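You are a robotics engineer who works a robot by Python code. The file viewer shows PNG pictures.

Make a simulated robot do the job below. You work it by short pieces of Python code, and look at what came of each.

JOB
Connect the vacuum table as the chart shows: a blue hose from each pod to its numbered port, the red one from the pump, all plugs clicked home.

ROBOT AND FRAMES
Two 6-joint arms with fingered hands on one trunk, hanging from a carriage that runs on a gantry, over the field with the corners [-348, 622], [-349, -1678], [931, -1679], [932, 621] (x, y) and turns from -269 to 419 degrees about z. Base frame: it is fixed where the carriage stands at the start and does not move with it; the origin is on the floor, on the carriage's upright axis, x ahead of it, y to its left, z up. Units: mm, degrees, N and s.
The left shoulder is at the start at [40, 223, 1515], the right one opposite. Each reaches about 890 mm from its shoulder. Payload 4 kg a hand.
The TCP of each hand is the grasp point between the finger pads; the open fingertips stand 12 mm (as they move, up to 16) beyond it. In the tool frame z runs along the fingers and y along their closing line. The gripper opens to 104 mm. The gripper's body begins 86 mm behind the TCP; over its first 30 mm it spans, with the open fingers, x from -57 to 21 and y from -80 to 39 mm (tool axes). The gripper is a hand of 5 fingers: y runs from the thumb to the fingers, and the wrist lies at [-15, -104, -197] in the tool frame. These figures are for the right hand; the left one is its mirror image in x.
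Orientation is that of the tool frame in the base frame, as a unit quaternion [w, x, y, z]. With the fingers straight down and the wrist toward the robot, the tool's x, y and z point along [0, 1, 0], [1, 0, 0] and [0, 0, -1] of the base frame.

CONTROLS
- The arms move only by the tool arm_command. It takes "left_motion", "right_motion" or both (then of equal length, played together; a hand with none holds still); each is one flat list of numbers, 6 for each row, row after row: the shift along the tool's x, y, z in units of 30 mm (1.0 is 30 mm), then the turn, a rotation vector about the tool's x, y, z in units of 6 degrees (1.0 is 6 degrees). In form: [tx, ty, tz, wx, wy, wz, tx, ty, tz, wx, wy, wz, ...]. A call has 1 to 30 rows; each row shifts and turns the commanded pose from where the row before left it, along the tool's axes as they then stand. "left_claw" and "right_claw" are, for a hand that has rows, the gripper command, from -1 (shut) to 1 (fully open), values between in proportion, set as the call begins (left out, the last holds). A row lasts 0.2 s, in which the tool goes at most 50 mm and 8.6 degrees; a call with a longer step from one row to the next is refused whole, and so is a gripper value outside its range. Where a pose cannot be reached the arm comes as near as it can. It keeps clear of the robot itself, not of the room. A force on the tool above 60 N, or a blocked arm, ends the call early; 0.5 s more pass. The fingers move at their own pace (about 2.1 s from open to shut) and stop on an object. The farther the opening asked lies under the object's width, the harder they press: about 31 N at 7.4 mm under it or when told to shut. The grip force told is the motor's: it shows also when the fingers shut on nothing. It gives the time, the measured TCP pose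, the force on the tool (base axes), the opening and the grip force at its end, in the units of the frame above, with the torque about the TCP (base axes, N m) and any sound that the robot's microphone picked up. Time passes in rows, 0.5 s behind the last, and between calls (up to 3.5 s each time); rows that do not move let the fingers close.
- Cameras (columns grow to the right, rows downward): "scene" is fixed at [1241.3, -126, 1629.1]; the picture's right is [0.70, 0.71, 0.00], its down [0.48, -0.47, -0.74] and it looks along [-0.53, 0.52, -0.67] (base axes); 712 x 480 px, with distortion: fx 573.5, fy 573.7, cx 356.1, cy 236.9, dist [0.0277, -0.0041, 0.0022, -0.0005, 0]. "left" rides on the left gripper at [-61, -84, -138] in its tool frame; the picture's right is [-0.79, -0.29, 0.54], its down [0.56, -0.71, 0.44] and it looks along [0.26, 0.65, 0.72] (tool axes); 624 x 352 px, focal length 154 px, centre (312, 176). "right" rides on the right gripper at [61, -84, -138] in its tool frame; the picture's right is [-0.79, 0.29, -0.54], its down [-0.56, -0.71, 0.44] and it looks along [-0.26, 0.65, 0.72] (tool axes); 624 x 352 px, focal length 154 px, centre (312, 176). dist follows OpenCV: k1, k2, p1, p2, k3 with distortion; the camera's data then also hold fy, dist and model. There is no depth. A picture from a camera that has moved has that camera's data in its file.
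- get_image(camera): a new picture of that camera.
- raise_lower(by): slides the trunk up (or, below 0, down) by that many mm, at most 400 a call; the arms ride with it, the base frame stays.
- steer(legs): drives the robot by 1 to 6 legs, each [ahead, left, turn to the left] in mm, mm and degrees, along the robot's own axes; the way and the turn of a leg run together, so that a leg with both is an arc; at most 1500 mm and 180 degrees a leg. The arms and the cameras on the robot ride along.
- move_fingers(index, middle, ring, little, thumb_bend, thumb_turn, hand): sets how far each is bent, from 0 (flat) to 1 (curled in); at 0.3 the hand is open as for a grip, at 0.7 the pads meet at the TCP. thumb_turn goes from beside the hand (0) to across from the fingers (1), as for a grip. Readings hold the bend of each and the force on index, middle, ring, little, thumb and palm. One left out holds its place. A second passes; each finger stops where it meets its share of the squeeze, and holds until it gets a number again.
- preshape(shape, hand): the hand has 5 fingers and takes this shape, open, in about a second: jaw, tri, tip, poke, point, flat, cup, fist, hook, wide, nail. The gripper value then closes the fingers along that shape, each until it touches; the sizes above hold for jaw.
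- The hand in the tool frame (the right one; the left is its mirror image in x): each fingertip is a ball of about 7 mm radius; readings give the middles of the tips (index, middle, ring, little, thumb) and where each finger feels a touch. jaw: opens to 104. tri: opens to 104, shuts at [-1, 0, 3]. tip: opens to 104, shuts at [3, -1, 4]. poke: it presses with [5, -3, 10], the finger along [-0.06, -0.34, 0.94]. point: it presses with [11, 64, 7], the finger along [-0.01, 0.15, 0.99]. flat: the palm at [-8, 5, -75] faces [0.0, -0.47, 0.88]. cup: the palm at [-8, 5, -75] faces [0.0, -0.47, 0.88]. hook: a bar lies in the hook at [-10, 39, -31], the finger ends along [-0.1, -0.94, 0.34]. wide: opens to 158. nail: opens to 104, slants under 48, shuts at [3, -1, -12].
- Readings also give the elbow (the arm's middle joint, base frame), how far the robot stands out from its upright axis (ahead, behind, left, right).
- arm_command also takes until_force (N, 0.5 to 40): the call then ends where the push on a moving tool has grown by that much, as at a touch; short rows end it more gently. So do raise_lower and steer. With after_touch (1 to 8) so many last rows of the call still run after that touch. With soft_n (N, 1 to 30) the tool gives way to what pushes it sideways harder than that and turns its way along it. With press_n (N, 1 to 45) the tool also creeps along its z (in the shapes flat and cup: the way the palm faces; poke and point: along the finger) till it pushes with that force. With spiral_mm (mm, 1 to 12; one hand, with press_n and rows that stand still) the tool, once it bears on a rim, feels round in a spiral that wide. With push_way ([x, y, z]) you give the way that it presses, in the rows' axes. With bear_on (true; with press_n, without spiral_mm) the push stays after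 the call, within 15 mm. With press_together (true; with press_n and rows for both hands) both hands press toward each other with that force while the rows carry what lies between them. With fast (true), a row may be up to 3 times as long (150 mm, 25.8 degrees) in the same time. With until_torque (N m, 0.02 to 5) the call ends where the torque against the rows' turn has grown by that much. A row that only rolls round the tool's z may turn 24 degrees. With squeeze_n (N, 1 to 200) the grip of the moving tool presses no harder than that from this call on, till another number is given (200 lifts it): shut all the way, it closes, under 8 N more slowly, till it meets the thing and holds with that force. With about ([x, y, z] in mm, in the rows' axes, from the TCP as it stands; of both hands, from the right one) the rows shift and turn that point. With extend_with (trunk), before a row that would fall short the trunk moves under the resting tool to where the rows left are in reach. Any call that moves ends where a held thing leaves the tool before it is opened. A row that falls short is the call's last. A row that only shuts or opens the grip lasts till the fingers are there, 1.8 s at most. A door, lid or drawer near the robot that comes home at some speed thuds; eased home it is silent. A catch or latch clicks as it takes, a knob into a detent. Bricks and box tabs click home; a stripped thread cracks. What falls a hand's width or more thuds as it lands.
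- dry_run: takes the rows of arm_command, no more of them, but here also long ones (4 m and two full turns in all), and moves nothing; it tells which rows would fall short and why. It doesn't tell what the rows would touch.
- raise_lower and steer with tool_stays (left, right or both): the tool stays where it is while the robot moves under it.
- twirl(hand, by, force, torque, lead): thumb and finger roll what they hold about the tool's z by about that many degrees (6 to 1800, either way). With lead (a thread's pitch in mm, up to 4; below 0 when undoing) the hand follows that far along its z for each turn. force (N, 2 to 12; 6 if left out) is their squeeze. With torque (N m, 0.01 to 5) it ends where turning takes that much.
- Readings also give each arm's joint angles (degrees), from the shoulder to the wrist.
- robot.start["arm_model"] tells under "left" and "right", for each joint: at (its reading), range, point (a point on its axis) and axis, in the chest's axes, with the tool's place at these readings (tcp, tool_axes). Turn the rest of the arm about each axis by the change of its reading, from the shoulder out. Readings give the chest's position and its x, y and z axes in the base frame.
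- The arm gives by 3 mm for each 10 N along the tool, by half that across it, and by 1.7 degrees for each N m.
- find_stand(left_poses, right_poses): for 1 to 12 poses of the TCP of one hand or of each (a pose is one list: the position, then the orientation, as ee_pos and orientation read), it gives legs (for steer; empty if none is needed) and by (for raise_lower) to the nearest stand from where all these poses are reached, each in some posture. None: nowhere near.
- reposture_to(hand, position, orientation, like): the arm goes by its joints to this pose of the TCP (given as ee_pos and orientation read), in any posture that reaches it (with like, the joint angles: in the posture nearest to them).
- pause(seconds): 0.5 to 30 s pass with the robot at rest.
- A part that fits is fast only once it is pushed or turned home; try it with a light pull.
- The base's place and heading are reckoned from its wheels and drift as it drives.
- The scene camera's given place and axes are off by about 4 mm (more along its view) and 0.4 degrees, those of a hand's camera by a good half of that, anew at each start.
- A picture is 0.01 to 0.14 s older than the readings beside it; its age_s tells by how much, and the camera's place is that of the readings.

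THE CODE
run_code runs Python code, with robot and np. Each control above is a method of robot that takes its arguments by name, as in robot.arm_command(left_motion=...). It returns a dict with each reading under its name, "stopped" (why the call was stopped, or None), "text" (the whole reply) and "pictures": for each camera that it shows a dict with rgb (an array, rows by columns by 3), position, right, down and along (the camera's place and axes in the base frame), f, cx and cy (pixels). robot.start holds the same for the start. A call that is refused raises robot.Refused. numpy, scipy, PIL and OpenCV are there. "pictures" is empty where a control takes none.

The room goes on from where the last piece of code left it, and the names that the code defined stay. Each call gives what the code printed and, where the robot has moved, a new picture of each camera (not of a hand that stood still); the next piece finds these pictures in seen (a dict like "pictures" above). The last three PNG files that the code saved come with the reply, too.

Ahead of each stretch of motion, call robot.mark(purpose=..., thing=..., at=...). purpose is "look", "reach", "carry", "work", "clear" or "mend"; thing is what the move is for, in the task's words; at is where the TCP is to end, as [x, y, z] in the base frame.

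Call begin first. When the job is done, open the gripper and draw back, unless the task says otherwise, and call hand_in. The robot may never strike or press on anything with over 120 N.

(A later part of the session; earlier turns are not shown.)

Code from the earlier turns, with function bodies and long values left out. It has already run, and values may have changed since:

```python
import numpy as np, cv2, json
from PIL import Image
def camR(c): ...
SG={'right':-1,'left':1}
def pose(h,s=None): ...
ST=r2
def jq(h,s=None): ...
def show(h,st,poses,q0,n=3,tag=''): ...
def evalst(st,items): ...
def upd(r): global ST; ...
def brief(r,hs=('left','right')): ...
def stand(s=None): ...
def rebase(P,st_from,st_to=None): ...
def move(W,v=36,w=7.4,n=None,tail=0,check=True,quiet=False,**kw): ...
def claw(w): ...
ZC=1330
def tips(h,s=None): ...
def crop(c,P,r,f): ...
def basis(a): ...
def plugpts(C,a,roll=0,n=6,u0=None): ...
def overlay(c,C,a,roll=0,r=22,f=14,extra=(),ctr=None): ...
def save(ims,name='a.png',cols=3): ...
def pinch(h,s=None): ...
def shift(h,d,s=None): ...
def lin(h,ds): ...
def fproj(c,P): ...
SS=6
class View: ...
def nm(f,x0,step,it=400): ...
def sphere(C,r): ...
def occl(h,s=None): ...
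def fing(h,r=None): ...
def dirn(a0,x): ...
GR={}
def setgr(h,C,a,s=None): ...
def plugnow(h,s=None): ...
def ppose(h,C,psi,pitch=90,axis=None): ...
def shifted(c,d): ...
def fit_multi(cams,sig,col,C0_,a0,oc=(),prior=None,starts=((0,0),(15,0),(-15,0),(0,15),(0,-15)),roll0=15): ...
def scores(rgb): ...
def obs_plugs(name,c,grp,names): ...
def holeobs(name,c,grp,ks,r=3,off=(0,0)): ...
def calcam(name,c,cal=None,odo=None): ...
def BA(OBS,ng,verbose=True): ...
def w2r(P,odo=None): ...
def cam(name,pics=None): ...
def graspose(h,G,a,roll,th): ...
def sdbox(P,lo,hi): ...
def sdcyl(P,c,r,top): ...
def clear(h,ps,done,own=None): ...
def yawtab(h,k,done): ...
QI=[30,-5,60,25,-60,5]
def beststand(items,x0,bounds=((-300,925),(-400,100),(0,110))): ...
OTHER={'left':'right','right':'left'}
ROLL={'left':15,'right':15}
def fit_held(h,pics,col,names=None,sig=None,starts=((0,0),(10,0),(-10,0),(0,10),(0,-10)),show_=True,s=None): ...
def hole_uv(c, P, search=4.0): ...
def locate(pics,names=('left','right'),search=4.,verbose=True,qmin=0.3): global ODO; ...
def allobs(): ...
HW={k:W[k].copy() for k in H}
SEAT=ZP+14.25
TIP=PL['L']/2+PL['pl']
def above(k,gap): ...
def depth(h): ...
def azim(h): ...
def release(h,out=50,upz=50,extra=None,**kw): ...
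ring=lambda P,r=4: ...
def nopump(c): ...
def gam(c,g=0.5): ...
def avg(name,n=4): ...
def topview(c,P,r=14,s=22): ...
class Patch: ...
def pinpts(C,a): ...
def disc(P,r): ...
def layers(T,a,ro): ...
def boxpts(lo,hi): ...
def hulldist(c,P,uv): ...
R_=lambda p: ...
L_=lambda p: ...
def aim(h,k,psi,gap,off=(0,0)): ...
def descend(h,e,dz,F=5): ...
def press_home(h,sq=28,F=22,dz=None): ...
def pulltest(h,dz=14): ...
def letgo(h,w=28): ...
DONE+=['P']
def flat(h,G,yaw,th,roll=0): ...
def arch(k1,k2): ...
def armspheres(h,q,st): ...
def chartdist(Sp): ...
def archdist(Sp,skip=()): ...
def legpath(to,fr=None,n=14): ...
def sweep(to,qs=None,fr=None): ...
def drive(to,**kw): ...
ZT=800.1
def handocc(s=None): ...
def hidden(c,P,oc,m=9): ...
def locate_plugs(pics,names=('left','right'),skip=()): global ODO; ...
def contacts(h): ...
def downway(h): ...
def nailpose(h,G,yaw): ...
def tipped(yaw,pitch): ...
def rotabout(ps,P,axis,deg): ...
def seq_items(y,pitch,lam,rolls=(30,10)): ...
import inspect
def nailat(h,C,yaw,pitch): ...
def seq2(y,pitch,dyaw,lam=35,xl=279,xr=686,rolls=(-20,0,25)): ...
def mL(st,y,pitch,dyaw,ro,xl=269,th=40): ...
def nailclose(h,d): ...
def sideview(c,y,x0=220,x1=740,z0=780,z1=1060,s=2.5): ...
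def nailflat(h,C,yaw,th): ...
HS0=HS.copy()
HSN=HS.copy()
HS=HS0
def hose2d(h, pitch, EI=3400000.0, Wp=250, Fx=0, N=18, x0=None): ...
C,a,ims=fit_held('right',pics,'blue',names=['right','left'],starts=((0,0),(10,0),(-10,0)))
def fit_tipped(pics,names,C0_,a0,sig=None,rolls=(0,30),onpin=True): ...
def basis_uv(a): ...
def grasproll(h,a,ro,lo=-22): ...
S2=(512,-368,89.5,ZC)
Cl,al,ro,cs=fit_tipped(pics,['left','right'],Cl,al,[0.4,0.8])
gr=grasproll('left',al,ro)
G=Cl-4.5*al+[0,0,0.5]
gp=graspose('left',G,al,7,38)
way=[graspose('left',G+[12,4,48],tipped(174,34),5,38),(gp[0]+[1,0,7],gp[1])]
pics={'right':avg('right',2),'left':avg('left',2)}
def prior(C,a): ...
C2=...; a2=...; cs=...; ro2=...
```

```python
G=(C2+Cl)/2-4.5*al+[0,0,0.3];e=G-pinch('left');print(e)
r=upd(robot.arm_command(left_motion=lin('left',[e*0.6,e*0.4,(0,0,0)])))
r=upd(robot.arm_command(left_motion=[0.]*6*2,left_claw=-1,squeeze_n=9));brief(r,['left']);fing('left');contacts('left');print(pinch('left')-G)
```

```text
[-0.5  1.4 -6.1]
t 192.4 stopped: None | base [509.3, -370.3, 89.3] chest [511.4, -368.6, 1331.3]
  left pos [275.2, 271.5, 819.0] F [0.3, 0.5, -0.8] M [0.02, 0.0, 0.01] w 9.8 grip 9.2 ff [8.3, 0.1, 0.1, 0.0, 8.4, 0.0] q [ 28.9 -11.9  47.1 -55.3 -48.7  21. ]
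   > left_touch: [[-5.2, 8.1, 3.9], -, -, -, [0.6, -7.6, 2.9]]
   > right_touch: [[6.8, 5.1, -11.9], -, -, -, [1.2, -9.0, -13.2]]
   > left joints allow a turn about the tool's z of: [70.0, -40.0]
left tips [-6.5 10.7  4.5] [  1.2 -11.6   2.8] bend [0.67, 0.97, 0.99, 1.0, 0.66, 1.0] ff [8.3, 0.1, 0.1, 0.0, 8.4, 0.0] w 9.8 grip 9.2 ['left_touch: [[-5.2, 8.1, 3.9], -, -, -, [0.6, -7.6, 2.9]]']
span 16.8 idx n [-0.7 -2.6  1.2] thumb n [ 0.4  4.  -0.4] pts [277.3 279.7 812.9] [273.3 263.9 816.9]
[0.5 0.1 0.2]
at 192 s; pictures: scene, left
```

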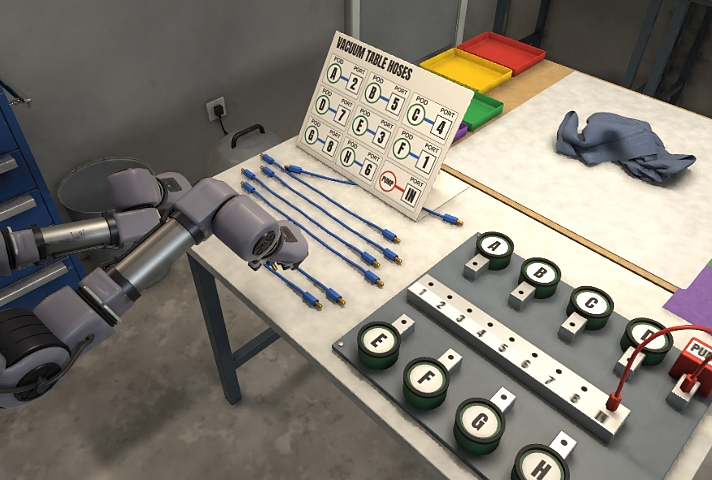

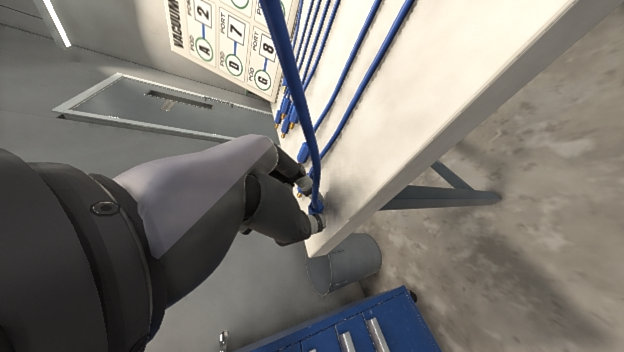

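```python
setgr('left',pinch('left')+4.5*al,al);ROLL['left']=ro
setgr('right',C+3*a,a) if False else None
GR['right']=(np.array([2.5,-1.8,-12.5]),np.array([-.77,.2,.605])/np.linalg.norm([-.77,.2,.605]))
SHAPE={'left':'tip','right':'nail'}
def clr(h,ps,done,own=None):
    global HS
    HS=HSN if SHAPE[h]=='nail' else HS0
    try: return clear(h,ps,done,own)
    finally: HS=HS0
def hsph(h,ps):
    S_=HSN if SHAPE[h]=='nail' else HS0
    return np.c_[ps[0]+(S_[:,:3]*[-SG[h],1,1])@ps[1].T,S_[:,3]]
def handgap(pl,pr):
    A_,B_=hsph('left',pl),hsph('right',pr);return (np.linalg.norm(A_[:,None,:3]-B_[None,:,:3],axis=2)-A_[:,3:]-B_[None,:,3]).min()
def seatpose(h,k,psi,dz=0): return ppose(h,(*HW[k][:2],SEAT+dz),psi)
def plan1(kl,kr,x0,done,verbose=True):
    def ev(x):
        st=(x[0],x[1],x[2],ZC);pl,pr=seatpose('left',kl,x[3]),seatpose('right',kr,x[4])
        ml,ql=evalst(st,[('left',[pl,seatpose('left',kl,x[3],70)],QI)]);mr,qr=evalst(st,[('right',[pr,seatpose('right',kr,x[4],70)],QI)])
        return ml,mr,clr('left',pl,done,kl),clr('right',pr,done,kr),handgap(pl,pr),ql[0],qr[0]
    def f(x):
        ml,mr,cl,cr,g,_,_=ev(x);pen=max(0,x[0]-925)+max(0,x[1]-100)
        return -min(ml,mr,10)+max(0,4-cl)+max(0,3-cr)+0.3*max(0,25-g)+0.2*pen
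    o=nm(f,x0,[40,40,8,12,12],160);e=ev(o.x)
    if verbose: print(np.round(o.x),'marg %.1f %.1f clear %.0f %.0f gap %.0f'%e[:5],e[5],e[6])
    return o.x
for h,k in(('right','G'),('left','8')): print(h,k,' '.join('%d:%.0f'%(p,clr(h,seatpose(h,k,p),DONE,k)) for p in range(-60,151,15)))
x=plan1('8','G',(760,-80,55,50,65),DONE)
x=plan1('8','G',(850,-130,68,55,75),DONE)
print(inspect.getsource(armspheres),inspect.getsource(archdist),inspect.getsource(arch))
```

```text
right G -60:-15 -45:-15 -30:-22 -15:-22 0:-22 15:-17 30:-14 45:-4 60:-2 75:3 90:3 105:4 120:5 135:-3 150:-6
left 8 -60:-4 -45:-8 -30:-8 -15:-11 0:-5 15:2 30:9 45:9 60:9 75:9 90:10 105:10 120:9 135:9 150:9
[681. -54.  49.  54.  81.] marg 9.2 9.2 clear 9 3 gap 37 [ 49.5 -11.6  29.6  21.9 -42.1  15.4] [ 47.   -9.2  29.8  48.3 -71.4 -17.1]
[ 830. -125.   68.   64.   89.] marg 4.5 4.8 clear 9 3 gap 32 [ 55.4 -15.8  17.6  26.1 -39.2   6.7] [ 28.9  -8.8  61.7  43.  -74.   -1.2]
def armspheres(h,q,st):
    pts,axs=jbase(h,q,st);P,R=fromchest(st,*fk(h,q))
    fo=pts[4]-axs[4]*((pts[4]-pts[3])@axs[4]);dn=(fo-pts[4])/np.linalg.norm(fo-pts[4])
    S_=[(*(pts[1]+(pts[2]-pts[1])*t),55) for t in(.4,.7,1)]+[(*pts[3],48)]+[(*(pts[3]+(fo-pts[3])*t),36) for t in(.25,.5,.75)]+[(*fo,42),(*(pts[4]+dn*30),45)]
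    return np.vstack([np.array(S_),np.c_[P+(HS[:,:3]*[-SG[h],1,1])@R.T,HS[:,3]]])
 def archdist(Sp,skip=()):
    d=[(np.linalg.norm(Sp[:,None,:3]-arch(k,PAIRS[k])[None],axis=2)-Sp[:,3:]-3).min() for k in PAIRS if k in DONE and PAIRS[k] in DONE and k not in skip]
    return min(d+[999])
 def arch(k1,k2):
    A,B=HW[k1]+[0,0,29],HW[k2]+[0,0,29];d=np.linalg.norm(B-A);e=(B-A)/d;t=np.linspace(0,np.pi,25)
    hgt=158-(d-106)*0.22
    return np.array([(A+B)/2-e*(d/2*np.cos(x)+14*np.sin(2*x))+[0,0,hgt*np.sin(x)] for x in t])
at 192 s; pictures: none, as the robot has not moved
```

```python
def plan1(kl,kr,x0,done,tw=0.03,verbose=True,cmin=(4,3)):
    d=HW[kr]-HW[kl];nat=np.degrees(np.arctan2(d[1],d[0]))+90
    def ev(x):
        st=(x[0],x[1],x[2],ZC);pl,pr=seatpose('left',kl,x[3]),seatpose('right',kr,x[4])
        ml,ql=evalst(st,[('left',[pl,seatpose('left',kl,x[3],70)],QI)]);mr,qr=evalst(st,[('right',[pr,seatpose('right',kr,x[4],70)],QI)])
        return ml,mr,clr('left',pl,done,kl),clr('right',pr,done,kr),handgap(pl,pr),x[3]+x[4]-2*nat,ql[0],qr[0]
    def f(x):
        ml,mr,cl,cr,g,t,_,_=ev(x);pen=max(0,x[0]-925)+max(0,x[1]-100)
        return -min(ml,mr,7)+max(0,cmin[0]-cl)+max(0,cmin[1]-cr)+0.2*pen+tw*abs(t)
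    o=nm(f,x0,[40,40,8,12,12],200);e=ev(o.x)
    if verbose: print(np.round(o.x),'marg %.1f %.1f clear %.0f %.0f gap %.0f twist %.0f'%e[:6],e[6],e[7])
    return o.x
x=plan1('8','G',(681,-54,49,40,80),DONE)
x=plan1('8','G',(660,-20,42,30,75),DONE)
print([ (p,round(float(clr('right',seatpose('right','G',p),DONE,'G')),1)) for p in range(60,100,4)])
```

```text
[678.  66.  47.  19.  74.] marg 7.0 7.0 clear 4 3 gap 49 twist 168 [ 51.5 -13.6  27.5  35.4 -61.7 -16.4] [ 17.9  -4.6  79.2  47.2 -85.3  -2.2]
[598.  98.  35.  19.  71.] marg 8.1 7.1 clear 4 3 gap 49 twist 165 [ 52.6  -8.7  26.4  36.9 -56.  -10.4] [ 34.6  -7.   52.7  47.1 -83.9 -13.3]
[(60, -1.7), (64, -1.3), (68, 0.4), (72, 3.1), (76, 3.0), (80, 2.9), (84, 2.9), (88, 2.9), (92, 3.0), (96, 3.1)]
at 192 s; pictures: none, as the robot has not moved
```

```python
SI=(690,5,47,ZC);psiL,psiR=32,78
WL=np.array([1030,548,SEAT+75])
cl=ppose('left',WL,psiL+12);cr=seatpose('right','G',psiR,75)
for h,ps in(('left',[cl,seatpose('left','8',psiL,45),seatpose('left','8',psiL)]),('right',[cr,seatpose('right','G',psiR)])): show(h,SI,ps,QI,3)
bl,br=rebase(cl,SI),rebase(cr,SI)
print('carry now',bl[0],br[0],handgap(cl,cr))
wl=[shift('left',(3,0,14)),ppose('left',(305,283,875),84,50),bl];wr=[shift('right',(-1,0,0)),ppose('right',(600,268,925),100,72),br]
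ql=show('left',stand(),[pose('left')]+wl,jq('left'),4);qr=show('right',stand(),[pose('right')]+wr,jq('right'),4)
sweep(SI[:3],{'left':ql,'right':qr})
print([np.round(s) for s in legpath(SI[:3])][::3])
```

```text
left (690, 5, 47, 1330) min margin 11.0 first [ 30.5  -1.8  79.2  29.9 -77.1  14.6] last [ 47.8 -10.   35.   33.2 -57.9  -5.7]
 right (690, 5, 47, 1330) min margin 3.8 first [ 26.8 -11.2  78.3  41.5 -92.    2.9] last [ 28.2  -9.5  62.9  43.7 -81.8  -6.9]
carry now [391.  262.7 935.7] [510.6 154.8 920.5] 100.48811438122661
 left (511.4, -368.6, 89.44424836850946, 1331.3) min margin 2.9 first [ 29.  -11.9  46.8 -55.3 -48.6  21.1] last [ 30.5  -1.8  79.2  29.9 -77.1  14.6]
 right (511.4, -368.6, 89.44424836850946, 1331.3) min margin 3.8 first [ 33.1 -11.7  71.    7.7 -71.5  10.9] last [ 26.8 -11.2  78.3  41.6 -92.    2.9]
 sweep left chart 159 arches [789, 692, 592, 490, 388, 284, 183] min 134 low 926
 sweep right chart 318 arches [537, 459, 382, 310, 246, 190, 116] min 88 low 901
[array([ 511., -369.,   89., 1331.]), array([ 527., -272.,   80., 1331.]), array([ 559., -180.,   70., 1331.]), array([ 606.,  -94.,   60., 1331.]), array([ 667.,  -18.,   50., 1331.])]
at 192 s; pictures: none, as the robot has not moved
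```

```python
robot.mark(purpose='carry',thing='blue hose for pod G and port 8',at=np.round(cr[0]).tolist())
move({'left':wl,'right':wr},v=22,w=6.5,left_claw=-1,right_claw=-1,squeeze_n=18)
for h in('left','right'): fing(h);contacts(h)
pics={'right':avg('right',2),'left':avg('left',2),'scene':avg('scene',2)}
Image.fromarray(np.vstack([pics['left']['rgb'],pics['right']['rgb']])).resize((1248,1408)).save('c.png')
```

```text
t 195.5 stopped: None | base [509.3, -370.3, 89.3] chest [511.5, -368.4, 1331.3]
  left pos [393.6, 266.5, 935.8] F [0.0, 0.5, 0.5] M [-0.01, 0.0, -0.02] w 7.6 grip 17.9 ff [18.4, 0.0, 0.0, 0.0, 18.4, 0.1] q [ 30.9  -2.   78.8  29.6 -77.2  14.8]
  right pos [510.7, 153.4, 921.2] F [0.5, -0.4, -0.5] M [-0.04, 0.03, 0.03] w 7.0 grip 17.9 ff [19.2, 0.0, 0.1, 0.1, 18.4, 0.1] q [ 26.3 -11.2  79.1  41.7 -92.    3.2]
   > left_touch: [[-4.9, 7.4, 4.1], -, -, -, [0.2, -6.8, 2.8]]
   > right_touch: [[4.5, 5.3, -12.1], -, -, -, [0.6, -9.0, -12.4]]
   > left joints allow a turn about the tool's z of: [60.0, -100.0]
   > right joints allow a turn about the tool's z of: [10.0, -50.0]
left tips [-6.1  9.8  3.7] [  1.2 -11.2   3.1] bend [0.67, 1.0, 1.0, 1.0, 0.67, 1.0] ff [18.4, 0.0, 0.0, 0.0, 18.4, 0.1] w 7.6 grip 17.9 ['left_touch: [[-4.9, 7.4, 4.1], -, -, -, [0.2, -6.8, 2.8]]']
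span 15.1 idx n [-0.9 -2.5 -0.7] thumb n [0.9 4.4 0.2] pts [400.4 273.4 934.5] [394.7 259.4 934.4]
right tips [  7.4   7.7 -11.9] [  0.9 -12.5 -13. ] bend [0.75, 1.0, 1.0, 1.0, 0.5, 1.0] ff [19.2, 0.0, 0.1, 0.1, 18.4, 0.1] w 7.0 grip 17.9 ['right_touch: [[4.5, 5.3, -12.1], -, -, -, [0.6, -9.0, -12.4]]']
span 14.8 idx n [ 3.1 -1.4 -1.6] thumb n [-1.9  2.7 -1.3] pts [512.8 163.2 930.9] [522.5 151.9 930.9]
at 196 s; pictures: scene, right, left, c.png
```

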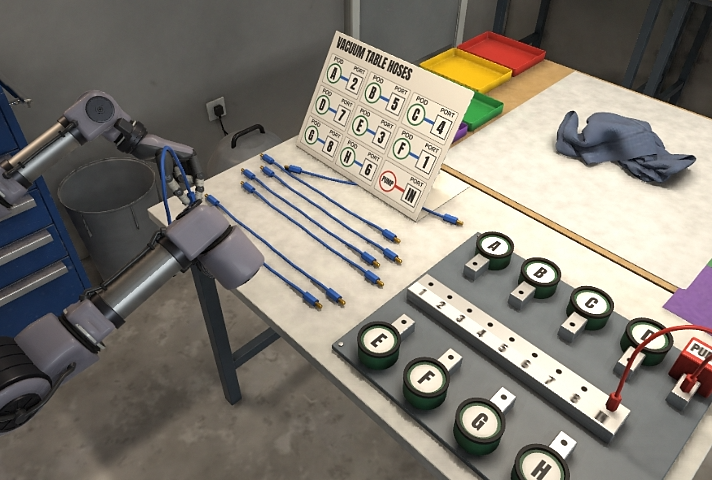

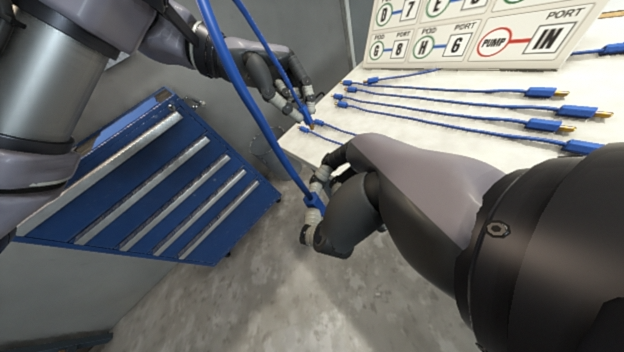

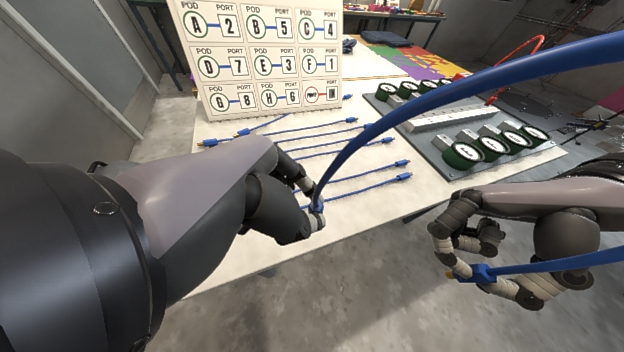

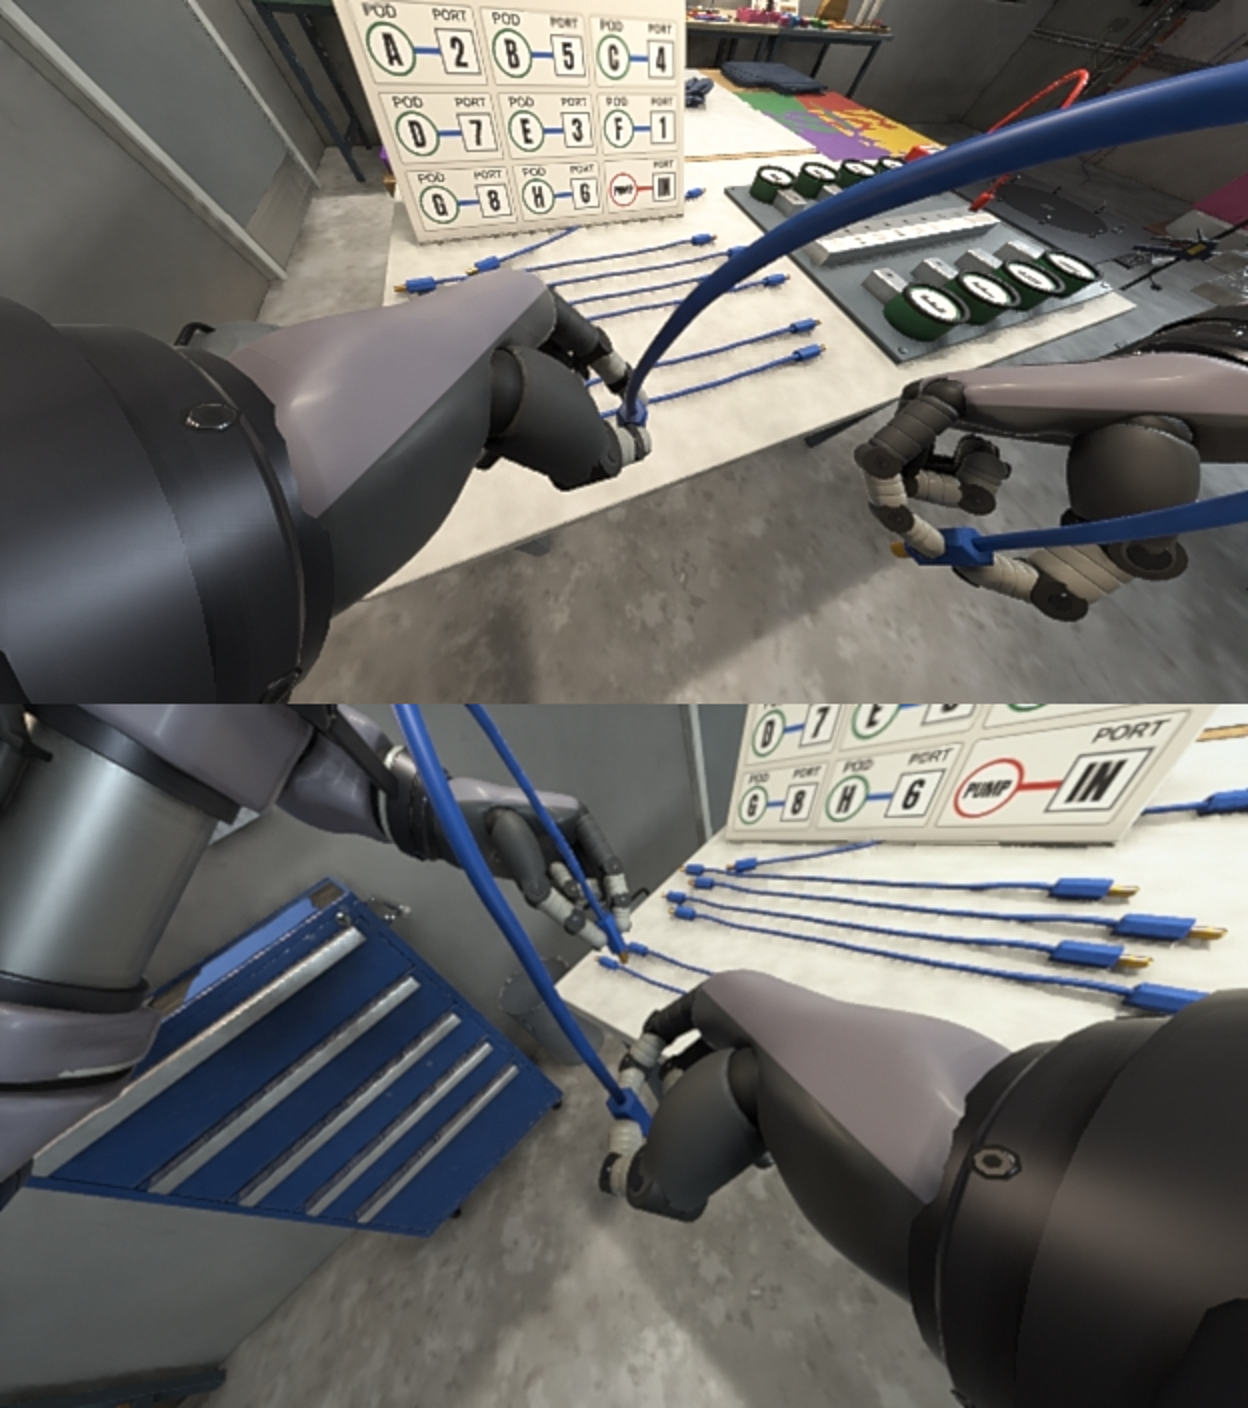

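```python
drive(SI[:3])
for h in('left','right'): fing(h);contacts(h)
pics={'right':avg('right',3),'left':avg('left',3),'scene':avg('scene',2)}
locate(pics)
C,a,ims=fit_held('right',pics,'blue',names=['right','left'],starts=((0,0),(10,0),(-10,0)))
C2,a2,ims2=fit_held('left',pics,'blue',names=['left','right'],starts=((0,0),(10,0),(-10,0)))
save(ims+ims2,cols=2)
```

```text
t 198.5 stopped: None | base [686.4, 2.7, 47.2] chest [687.4, 2.5, 1329.6]
   > left_touch: [[-5.3, 6.8, 3.8], -, -, -, [-2.2, -6.7, 3.2]]
   > right_touch: [[5.1, 4.8, -11.3], -, -, -, [0.6, -8.8, -12.5]]
[ 687.4    2.5   47.3 1329.6]
left tips [-6.1  9.8  3.7] [ -0.1 -11.6   2.2] bend [0.67, 1.0, 1.0, 1.0, 0.66, 1.0] ff [18.7, 0.1, 0.0, 0.0, 18.7, 0.0] w 8.6 grip 18.4 ['left_touch: [[-5.3, 6.8, 3.8], -, -, -, [-2.2, -6.7, 3.2]]']
span 13.9 idx n [-2.6 -1.7 -0.2] thumb n [ 5.1  1.8 -0.2] pts [1033.4  551.7  936.2] [1021.7  544.2  936.6]
right tips [  7.4   7.7 -11.9] [  0.9 -12.5 -13. ] bend [0.75, 1.0, 1.0, 1.0, 0.5, 1.0] ff [19.2, 0.1, 0.0, 0.0, 18.4, 0.1] w 7.0 grip 18.5 ['right_touch: [[5.1, 4.8, -11.3], -, -, -, [0.6, -8.8, -12.5]]']
span 14.4 idx n [ 0.2 -3.4 -1.6] thumb n [ 0.5  3.5 -1.3] pts [1043.4  394.8  929.8] [1044.2  380.5  929.7]
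ODO [0.75, -1.23, 0.04] l4(-0.9,-0.2) l5(-0.4,-0.1) l6(-0.3,0.0) l7(-0.2,0.2) l8(0.1,0.1) lD(0.4,0.8) lG(-0.4,-0.9) lH(0.1,-0.5) r1(0.1,-0.6) r2(0.2,-0.1) r3(0.2,0.2) r4(0.4,0.3) r5(0.4,0.7) rA(0.1,0.1) rB(-0.1,0.4) rC(0.2,1.1) rD(0.9,1.9) rE(0.7,-0.7) rF(0.8,-0.5)
C [1044.6  386.9  931.7] axis [  -2.    7. -100.] roll 11 offs [ 0.4 -0.   0.3  0.6] score 602
  tool C [  3.7  -3.  -13.7] axis [-74.  26.  62.] back -0.6 off [-1.2  0.7  0.1] tilt 3.9
C [1025.1  550.7  931.1] axis [  -2.    8. -100.] roll 44 offs [-0.2 -0.1 -0.4  0.4] score 188
  tool C [2.4 0.9 5.4] axis [65. 17. 74.] back 5.7 off [ 1.1 -2.3 -0.2] tilt 4.7
at 199 s; pictures: scene, right, left, a.png
```

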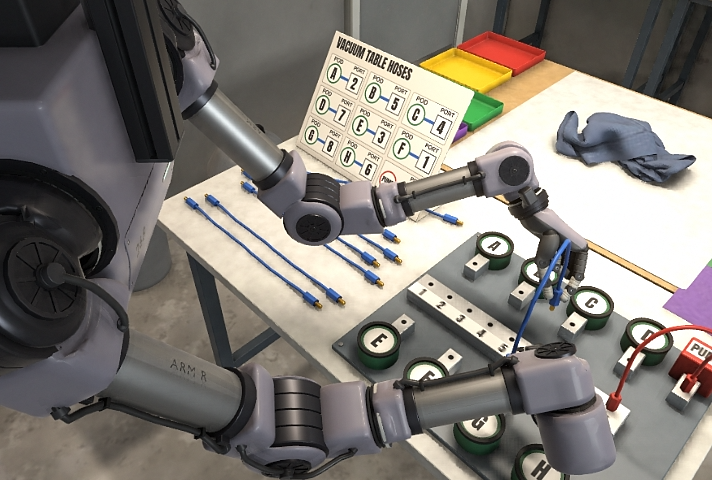

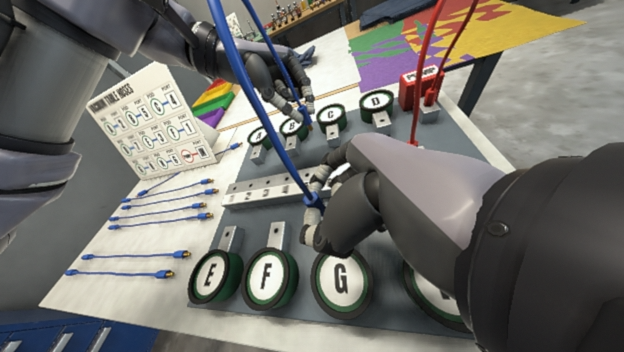

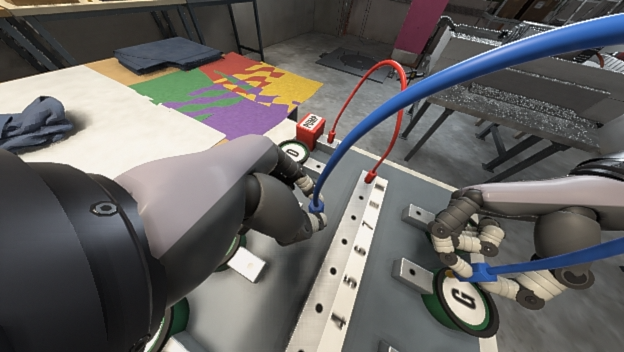

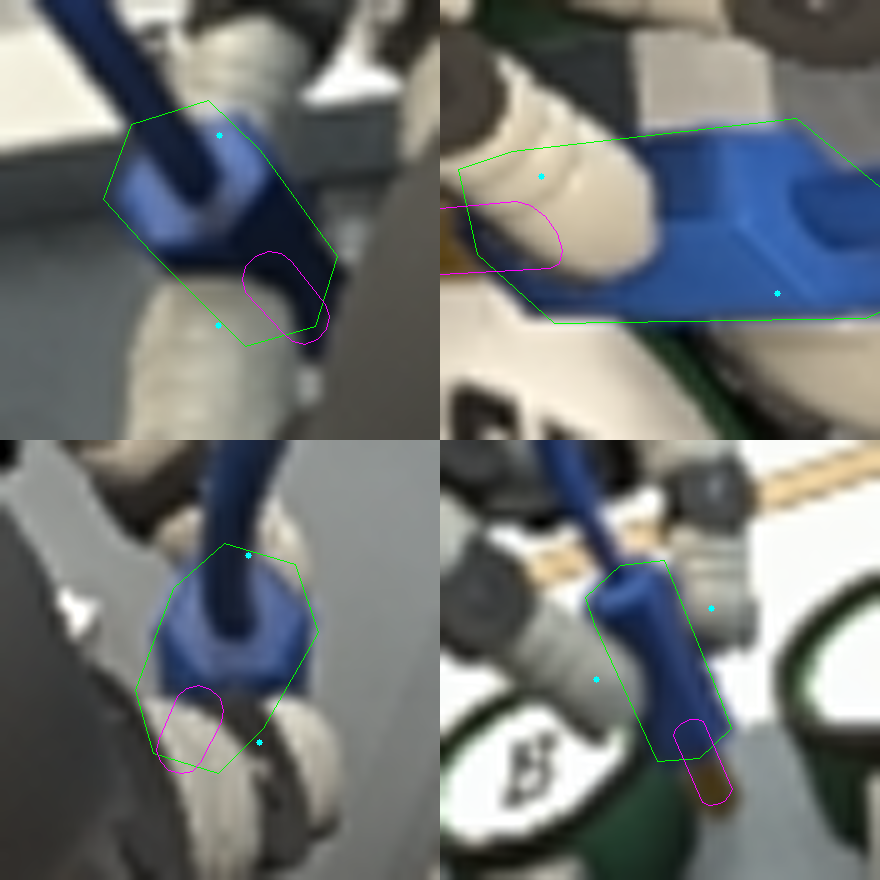

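```python
def fingerhulls(h,s=None,grow=2.5):
    s=s or ST;P,R=pose(h,s);ft=np.array(s[h+'_fingertips']);m=np.array([-SG[h],1,1]);i,t=ft[0],ft[4]
    if SHAPE[h]=='nail':
        segs=[(i,7.5,i+m*[1,18,-8],8.5),(i+m*[1,18,-8],8.5,i+m*[2,28,-24],10),(t,8,t+m*[0,-20,-4],10),(t+m*[0,-20,-4],10,m*[0,-40,-55],14)]
    else:
        segs=[(i,7.5,i+m*[1,12,-14],8),(i+m*[1,12,-14],8,i+m*[2,20,-38],10),(t,8,t+m*[0,-8,-19],10),(t+m*[0,-8,-19],10,t+m*[-1,-17,-55],14)]
    segs+=[(m*[0,-36,-52],16,m*[3,-48,-88],21)]
    return [np.vstack([sphere(P+R@a,ra+grow),sphere(P+R@b,rb+grow)]) for a,ra,b,rb in segs]
def stubpts(C,a,bend):
    a,u,v=basis(a);t=np.arange(8)*np.pi/4;ring=(np.outer(np.cos(t),u)+np.outer(np.sin(t),v))*2.7
    cs=[C-a*(14.25+s)+(u*bend[0]+v*bend[1])*(s/30)**1.6 for s in(0,14,30,48)]
    return [np.vstack([p+ring,q+ring]) for p,q in zip(cs[:-1],cs[1:])]
class View2(View):
    def __init__(s,c,C,a,occ=(),wt=1.):
        s.c=c;s.wt=wt
        pts=np.vstack([sphere(C-a*22,13),sphere(C+a*10,14),sphere(C+a*28,10)]);uv=fproj(c,pts)
        lo,hi=uv.min(0),uv.max(0);s.r=r=int(max(hi-lo)/2+3);s.o=np.round((lo+hi)/2).astype(int)-r
        im=cv2.copyMakeBorder(c['rgb'],200,200,200,200,cv2.BORDER_REPLICATE)[s.o[1]+200:s.o[1]+200+2*r,s.o[0]+200:s.o[0]+200+2*r]
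        im=cv2.resize(im,None,fx=SS,fy=SS,interpolation=cv2.INTER_LINEAR);sc_=scores(im)
        win=s.mask(pts);near=np.zeros_like(win)
        for p in occ:
            if ((p-c['position'])@camR(c)[:,2]).min()>5: near=np.maximum(near,s.mask(p))
        b=2*sc_['blue']-1;g=2*sc_['gold']-1
        s.b=(np.where(b<0,b*(1-0.9*near),b)*win).astype('f');s.g=(np.where(g<0,g*(1-0.9*near),g*(1-0.6*near))*win).astype('f');s.im=im
    def m8(s,Ps):
        m=np.zeros((2*s.r*SS,)*2,np.uint8)
        for P in Ps:
            p=((fproj(s.c,P)-s.o+.5)*SS-.5)*16;cv2.fillConvexPoly(m,cv2.convexHull(np.clip(p,-3e4,3e4).astype(np.int32)),255,cv2.LINE_8,4)
        return m
    def score2(s,b,p,st,front):
        mb=s.m8([b]+st);mp=s.m8([p])
        if front: mb=cv2.subtract(mb,mp)
        else: mp=cv2.subtract(mp,mb)
        f=lambda w,m:cv2.mean(w,m)[0]*cv2.countNonZero(m)
        return s.wt*(f(s.b,mb)+2.0*f(s.g,mp))/SS**2
def fit2(cams,sig,C0_,a0,oc=(),prior=None,roll0=15,starts=((0,0),(8,0),(-8,0),(0,8),(0,-8)),wts=None):
    C0_=np.array(C0_,float);n=len(cams);vs=[View2(dict(c),C0_,a0,oc,wt=(wts or [1]*n)[i]) for i,c in enumerate(cams)]
    def f(x):
        a=dirn(a0,x[3:5]);C=x[:3];b,p=plugpts(C,a,x[5]);st=stubpts(C,a,x[6:8]);t=0.05*(x[6:8]@x[6:8])
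        for i,v in enumerate(vs):
            d=x[8+2*i:10+2*i];v.c['cx']=cams[i]['cx']+d[0];v.c['cy']=cams[i]['cy']+d[1]
            t+=-v.score2(b,p,st,(v.c['position']-C)@a>14.25)+1.0*(d@d)/sig[i]**2
        return t+(prior(C,a) if prior else 0)
    best=None
    for j,d in enumerate(starts):
        o=nm(f,np.r_[C0_,d,roll0+(0,0,0,20,-20)[j%5],0,0,np.zeros(2*n)],[2,2,2,6,6,20,3,3]+[1.]*(2*n),500)
        if best is None or o.fun<best.fun:best=o
    for k in range(3): best=nm(f,best.x,[1,1,1,3,3,12,2,2]+[.5]*(2*n),700)
    x=best.x;C=x[:3];a=dirn(a0,x[3:5])
    print('C',C,'axis',np.round(a*100),'roll %.0f'%x[5],'bend',x[6:8],'offs',x[8:],'score %.0f'%-best.fun)
    return C,a,x[5],[shifted(c,x[8+2*i:10+2*i]) for i,c in enumerate(cams)]
def ov2(c,C,a,ro,extra=(),size=440):
    d=(C-c['position'])@camR(c)[:,2];uv=fproj(c,np.vstack([sphere(C-a*16,11),sphere(C+a*30,8)]));r=int(max(uv.max(0)-uv.min(0))/2+3);f=max(2,size//(2*r))
    return overlay(c,C,a,ro,r=r,f=f,extra=extra,ctr=C+a*6)
def held2(h,pics,names=None,sig=None,starts=((0,0),(8,0),(-8,0),(0,8),(0,-8)),s=None,wts=None):
    s=s or ST;names=names or [h,OTHER[h]];sig=sig or [{h:0.4,OTHER[h]:0.7,'scene':1.2}[n] for n in names]
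    P,R=pose(h,s);ft=np.array(s[h+'_fingertips']);mid=P+R@(ft[0]+ft[4])/2;C0_,a0=plugnow(h,s)
    def prior(C,a): d=mid-C;off=d-a*(d@a);return 0.3*(off@off)
    C,a,ro,cs=fit2([cam(n,pics) for n in names],sig,C0_,a0,fingerhulls(h,s),prior,ROLL[h],starts,wts);ROLL[h]=ro
    print('  tool C',R.T@(C-P),'axis',np.round(R.T@a*100),'back %.1f'%((C-mid)@a),'off',(mid-C)-a*((mid-C)@a),'tilt %.1f'%np.degrees(np.arccos(-a[2])),'tip',C+a*TIP)
    return C,a,[ov2(c,C,a,ro,tips(h,s)[[0,4]]) for c in cs]
import time;t0=time.time()
C,a,ims=held2('right',pics);print(time.time()-t0)
C2,a2,ims2=held2('left',pics,['left','right','scene'])
save(ims+[ims[0]*0]+ims2,cols=3)
```

```text
C [1044.4  386.8  931.5] axis [  -2.    6. -100.] roll 18 bend [1.8 2.9] offs [ 0.5 -0.4  0.4  0.4] score 853
  tool C [  3.6  -3.1 -13.5] axis [-74.  25.  62.] back -0.4 off [-1.   0.8  0.1] tilt 3.6 tip [1043.8  388.5  902.8]
4.5129547119140625
C [1025.1  549.4  931.6] axis [   3.   -5. -100.] roll 54 bend [-1.9  1.4] offs [-0.3 -0.1 -0.3  0.4 -0.8  0.5] score 470
  tool C [ 1.4 -0.1  5.7] axis [56. 12. 82.] back 4.8 off [ 1.3 -1.7  0.1] tilt 3.1 tip [1025.9  548.1  902.9]
at 199 s; pictures: a.png
```

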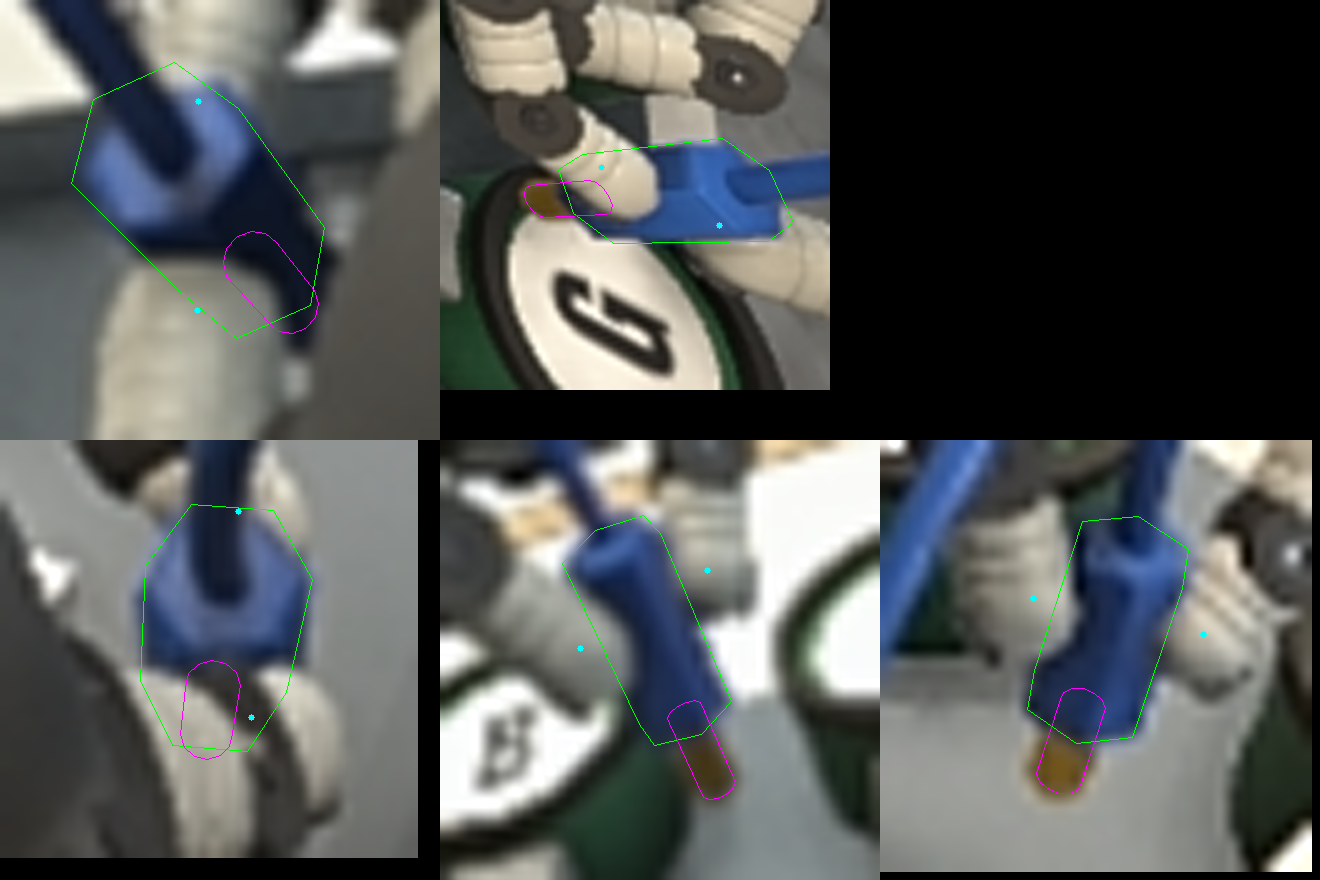

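```python
from scipy.ndimage import map_coordinates,gaussian_filter
class EdgeView:
    U=4
    def __init__(s,c,C,a,ro,occ,bend=(0,0)):
        s.c=dict(c);U=s.U;uv=fproj(c,np.vstack([sphere(C-a*16,14),sphere(C+a*28,10)]));lo=np.floor(uv.min(0)-4).astype(int);hi=np.ceil(uv.max(0)+4).astype(int);s.o=lo
        im=cv2.copyMakeBorder(c['rgb'],200,200,200,200,cv2.BORDER_REPLICATE)[lo[1]+200:hi[1]+200,lo[0]+200:hi[0]+200].astype('f')
        im=255*(im/255)**0.7
        Y=im@np.array([.3,.5,.2],'f');ch=[Y,0.35*(im[...,2]-im[...,0])]
        s.g=[]
        for x in ch:
            x=gaussian_filter(cv2.resize(x,None,fx=U,fy=U,interpolation=cv2.INTER_CUBIC),0.35*U);gy,gx=np.gradient(x);s.g.append((gx*U,gy*U))
        s.shape=s.g[0][0].shape
        P,T,ids=s.samples(C,a,ro);keep=s.visible(C,a,ro,ids,P)
        uv=fproj(c,P);d=np.linalg.norm(P-c['position'],axis=1)
        for o in list(occ):
            if ((o-c['position'])@camR(c)[:,2]).min()<5: continue
            hull=cv2.convexHull(fproj(c,o).astype('f'));do=np.linalg.norm(o-c['position'],axis=1);ou=fproj(c,o)
            for i in np.nonzero(keep)[0]:
                if cv2.pointPolygonTest(hull,(float(uv[i,0]),float(uv[i,1])),False)>0:
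                    k=np.argsort(np.linalg.norm(ou-uv[i],axis=1))[:10]
                    if do[k].mean()<d[i]+1: keep[i]=False
        s.keep=keep;s.w=np.linalg.norm(fproj(c,P+T*0.5)-fproj(c,P-T*0.5),axis=1)*ids[:,2]
    def samples(s,C,a,ro):
        b,_=plugpts(C,a,ro);P=[];T=[];ids=[]
        for i in range(6):
            j=(i+1)%6;t=np.linspace(.05,.95,18)[:,None];P.append(b[i]+(b[6+i]-b[i])*t);T.append(np.tile(a,(18,1)));ids+=[(0,i,1.5)]*18
            t=np.linspace(.15,.85,5)[:,None];e=(b[j]-b[i])/8
            for k,o in((1,0),(2,6)): P.append(b[o+i]+(b[o+j]-b[o+i])*t);T.append(np.tile(e,(5,1)));ids+=[(k,i,1.6)]*5
        v=C+a*22-s.c['position'];v/=np.linalg.norm(v);n=np.cross(a,v);n/=np.linalg.norm(n);m=np.cross(v,n);m*=np.sign(m@a)
        t=np.linspace(15.5,25.7,8)[:,None]
        for sg in(1,-1): P.append(C+a*t+sg*3*n);T.append(np.tile(a,(8,1)));ids+=[(3,0,2.5)]*8
        t=np.radians(np.linspace(15,165,7))[:,None];P.append(C+a*(TIP-3)+3.1*(n*np.cos(t)+m*np.sin(t)));T.append(-n*np.sin(t)+m*np.cos(t));ids+=[(4,0,3.)]*7
        return np.vstack(P),np.vstack(T),np.array(ids)
    def visible(s,C,a,ro,ids,P):
        b,_=plugpts(C,a,ro);cp=s.c['position'];ff=[]
        for i in range(6):
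            mid=(b[i]+b[(i+1)%6]+b[6+i]+b[6+(i+1)%6])/4;ff.append((mid-C)@(cp-mid)>0)
        rear=(cp-(C-a*14.25))@a<0;front=(cp-(C+a*14.25))@a>0;hull=cv2.convexHull(fproj(s.c,b).astype('f'));uv=fproj(s.c,P);out=[]
        for (k,i,_),p in zip(ids,uv):
            i=int(i)
            if k==0: out.append(ff[i] or ff[i-1])
            elif k==1: out.append(ff[i] or rear)
            elif k==2: out.append(ff[i] or front)
            else: out.append(front or cv2.pointPolygonTest(hull,(float(p[0]),float(p[1])),True)<-0.5)
        return np.array(out)
    def score(s,C,a,ro,off):
        P,T,_=s.samples(C,a,ro);P=P[s.keep];T=T[s.keep];uv=fproj(s.c,P)+off;t=fproj(s.c,P+T*0.3)+off-uv;t/=np.linalg.norm(t,axis=1,keepdims=True)+1e-9
        q=((uv-s.o+.5)*s.U-.5)[:,::-1].T;e=0;e2=0
        for gx,gy in s.g:
            x,y=map_coordinates(gx,q,order=1,mode='nearest'),map_coordinates(gy,q,order=1,mode='nearest');e=e+(x*t[:,1]-y*t[:,0])**2;e2=e2+(x*t[:,0]+y*t[:,1])**2
        g=np.sqrt(np.maximum(e-0.7*e2,0));return (s.w[s.keep]*np.log1p(g/8)).sum()
def refine(cams,sig,C0_,a0,ro,occ,prior=None,rolls=(0,-14,14)):
    n=len(cams);best=None
    def run(C0_,a0,ro,offs,it):
        vs=[EdgeView(c,C0_,a0,ro,list(occ)+stubpts(C0_,a0,(0,0))[:1]) for c in cams]
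        def f(x):
            a=dirn(a0,x[3:5]);t=prior(x[:3],a) if prior else 0
            for i,v in enumerate(vs): d=x[6+2*i:8+2*i];t+=-v.score(x[:3],a,x[5],d)+(d@d)/sig[i]**2
            return t
        o=nm(f,np.r_[C0_,0,0,ro,offs],[1,1,1,3,3,8]+[.5]*(2*n),it);o=nm(f,o.x,[.6,.6,.6,2,2,5]+[.3]*(2*n),it);return o.fun,o.x[:3],dirn(a0,o.x[3:5]),o.x[5],o.x[6:],vs
    rs=[run(C0_-np.array([0,0,dz]),a0,ro+d,np.zeros(2*n),350) for d,dz in [(r_,0) for r_ in rolls]+[(0,1.5),(0,-1.5)]]
    b=min(rs,key=lambda r:r[0]);b=run(b[1],b[2],b[3],b[4],500)
    print('edge C',b[1],'axis',np.round(b[2]*100),'roll %.0f'%b[3],'offs',b[4],'score %.0f'%-b[0],'tip',b[1]+b[2]*TIP,'| alts',[(round(-r[0]),np.round(r[1]+r[2]*TIP-b[1]-b[2]*TIP,1).tolist()) for r in rs])
    return b[1],b[2],b[3],[shifted(c,b[4][2*i:2*i+2]) for i,c in enumerate(cams)],b[5]
def ov3(c,C,a,ro,v,size=440,extra=()):
    uv=fproj(c,np.vstack([sphere(C-a*16,11),sphere(C+a*30,8)]));r=int(max(uv.max(0)-uv.min(0))/2+3);f=max(2,size//(2*r))
    im,o=crop(gam(c,0.75),C+a*6,r,f);P,_,ids=v.samples(C,a,ro)
    for p,k in zip(fproj(c,P[v.keep]),ids[v.keep,0]): cv2.circle(im,tuple(int(x) for x in (p-o+.5)*f),1,(0,255,0) if k<3 else (255,0,255),-1)
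    for P in extra: cv2.circle(im,tuple(int(x) for x in (fproj(c,P)[0]-o+.5)*f),2,(255,0,0),-1)
    return im
def held3(h,pics,names=None,sig=None,s=None,colour=True,extra=()):
    s=s or ST;names=names or [h,OTHER[h]];sig=sig or [{h:0.35,OTHER[h]:0.6,'scene':1.0}[n] for n in names]
    P,R=pose(h,s);ft=np.array(s[h+'_fingertips']);mid=P+R@(ft[0]+ft[4])/2
    if colour: C,a,_=held2(h,pics,names,s=s,starts=((0,0),(8,0),(-8,0)))
    else: C,a=plugnow(h,s)
    def prior(C,a): d=mid-C;off=d-a*(d@a);return 0.2*(off@off)
    C,a,ro,cs,vs=refine([cam(n,pics) for n in names],sig,C,a,ROLL[h],fingerhulls(h,s,0.8),prior);ROLL[h]=ro
    print('  tool C',R.T@(C-P),'axis',np.round(R.T@a*100),'back %.1f'%((C-mid)@a),'off',(mid-C)-a*((mid-C)@a),'tilt %.1f'%np.degrees(np.arccos(-a[2])))
    return C,a,[ov3(c,C,a,ro,v,extra=extra) for c,v in zip(cs,vs)]
t0=time.time()
C,a,ims=held3('right',pics);print(time.time()-t0)
C2,a2,ims2=held3('left',pics,['left','right','scene'])
save(ims+[ims[0]*0]+ims2,cols=3)
```

```text
C [1044.4  386.7  931.7] axis [  -1.    5. -100.] roll 16 bend [3.  1.3] offs [ 0.4 -0.4  0.   0.4] score 853
  tool C [  3.7  -3.2 -13.6] axis [-75.  24.  61.] back -0.6 off [-1.   0.9  0.1] tilt 2.9 tip [1044.   388.1  903. ]
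edge C [1044.5  386.9  929.9] axis [  -2.    8. -100.] roll -1 offs [ 0.6 -0.   0.1  0.9] score 299 tip [1043.9  389.1  901.3] | alts [(311, [0.1, 0.3, -0.5]), (308, [-0.1, -0.2, -0.2]), (283, [0.3, -0.3, -1.0]), (307, [0.5, -0.3, 0.1]), (322, [-0.1, -0.1, -0.0])]
  tool C [  2.3  -2.6 -12.6] axis [-74.  27.  62.] back 1.2 off [-1.2  0.8  0.1] tilt 4.7
12.302778482437134
C [1025.   549.2  931.9] axis [   3.   -6. -100.] roll 56 bend [-1.1  1.2] offs [-0.3 -0.1 -0.3  0.4 -0.8  0.4] score 470
  tool C [ 1.2 -0.2  5.5] axis [55. 12. 83.] back 4.6 off [ 1.4 -1.6  0.1] tilt 3.9 tip [1026.   547.6  903.2]
edge C [1024.6  548.5  931.4] axis [  5. -15. -99.] roll 64 offs [-0.   0.  -0.1 -0.  -0.2  0.2] score 315 tip [1026.   544.3  903. ] | alts [(310, [-0.0, 0.9, 0.4]), (298, [0.0, 1.1, -0.2]), (308, [-0.3, 0.5, 0.2]), (298, [0.2, 0.6, 0.3]), (315, [-0.3, 0.2, 0.7])]
  tool C [ 1.3 -1.   6.1] axis [49.  7. 87.] back 4.9 off [ 1.9 -1.3  0.3] tilt 8.9
at 199 s; pictures: a.png
```

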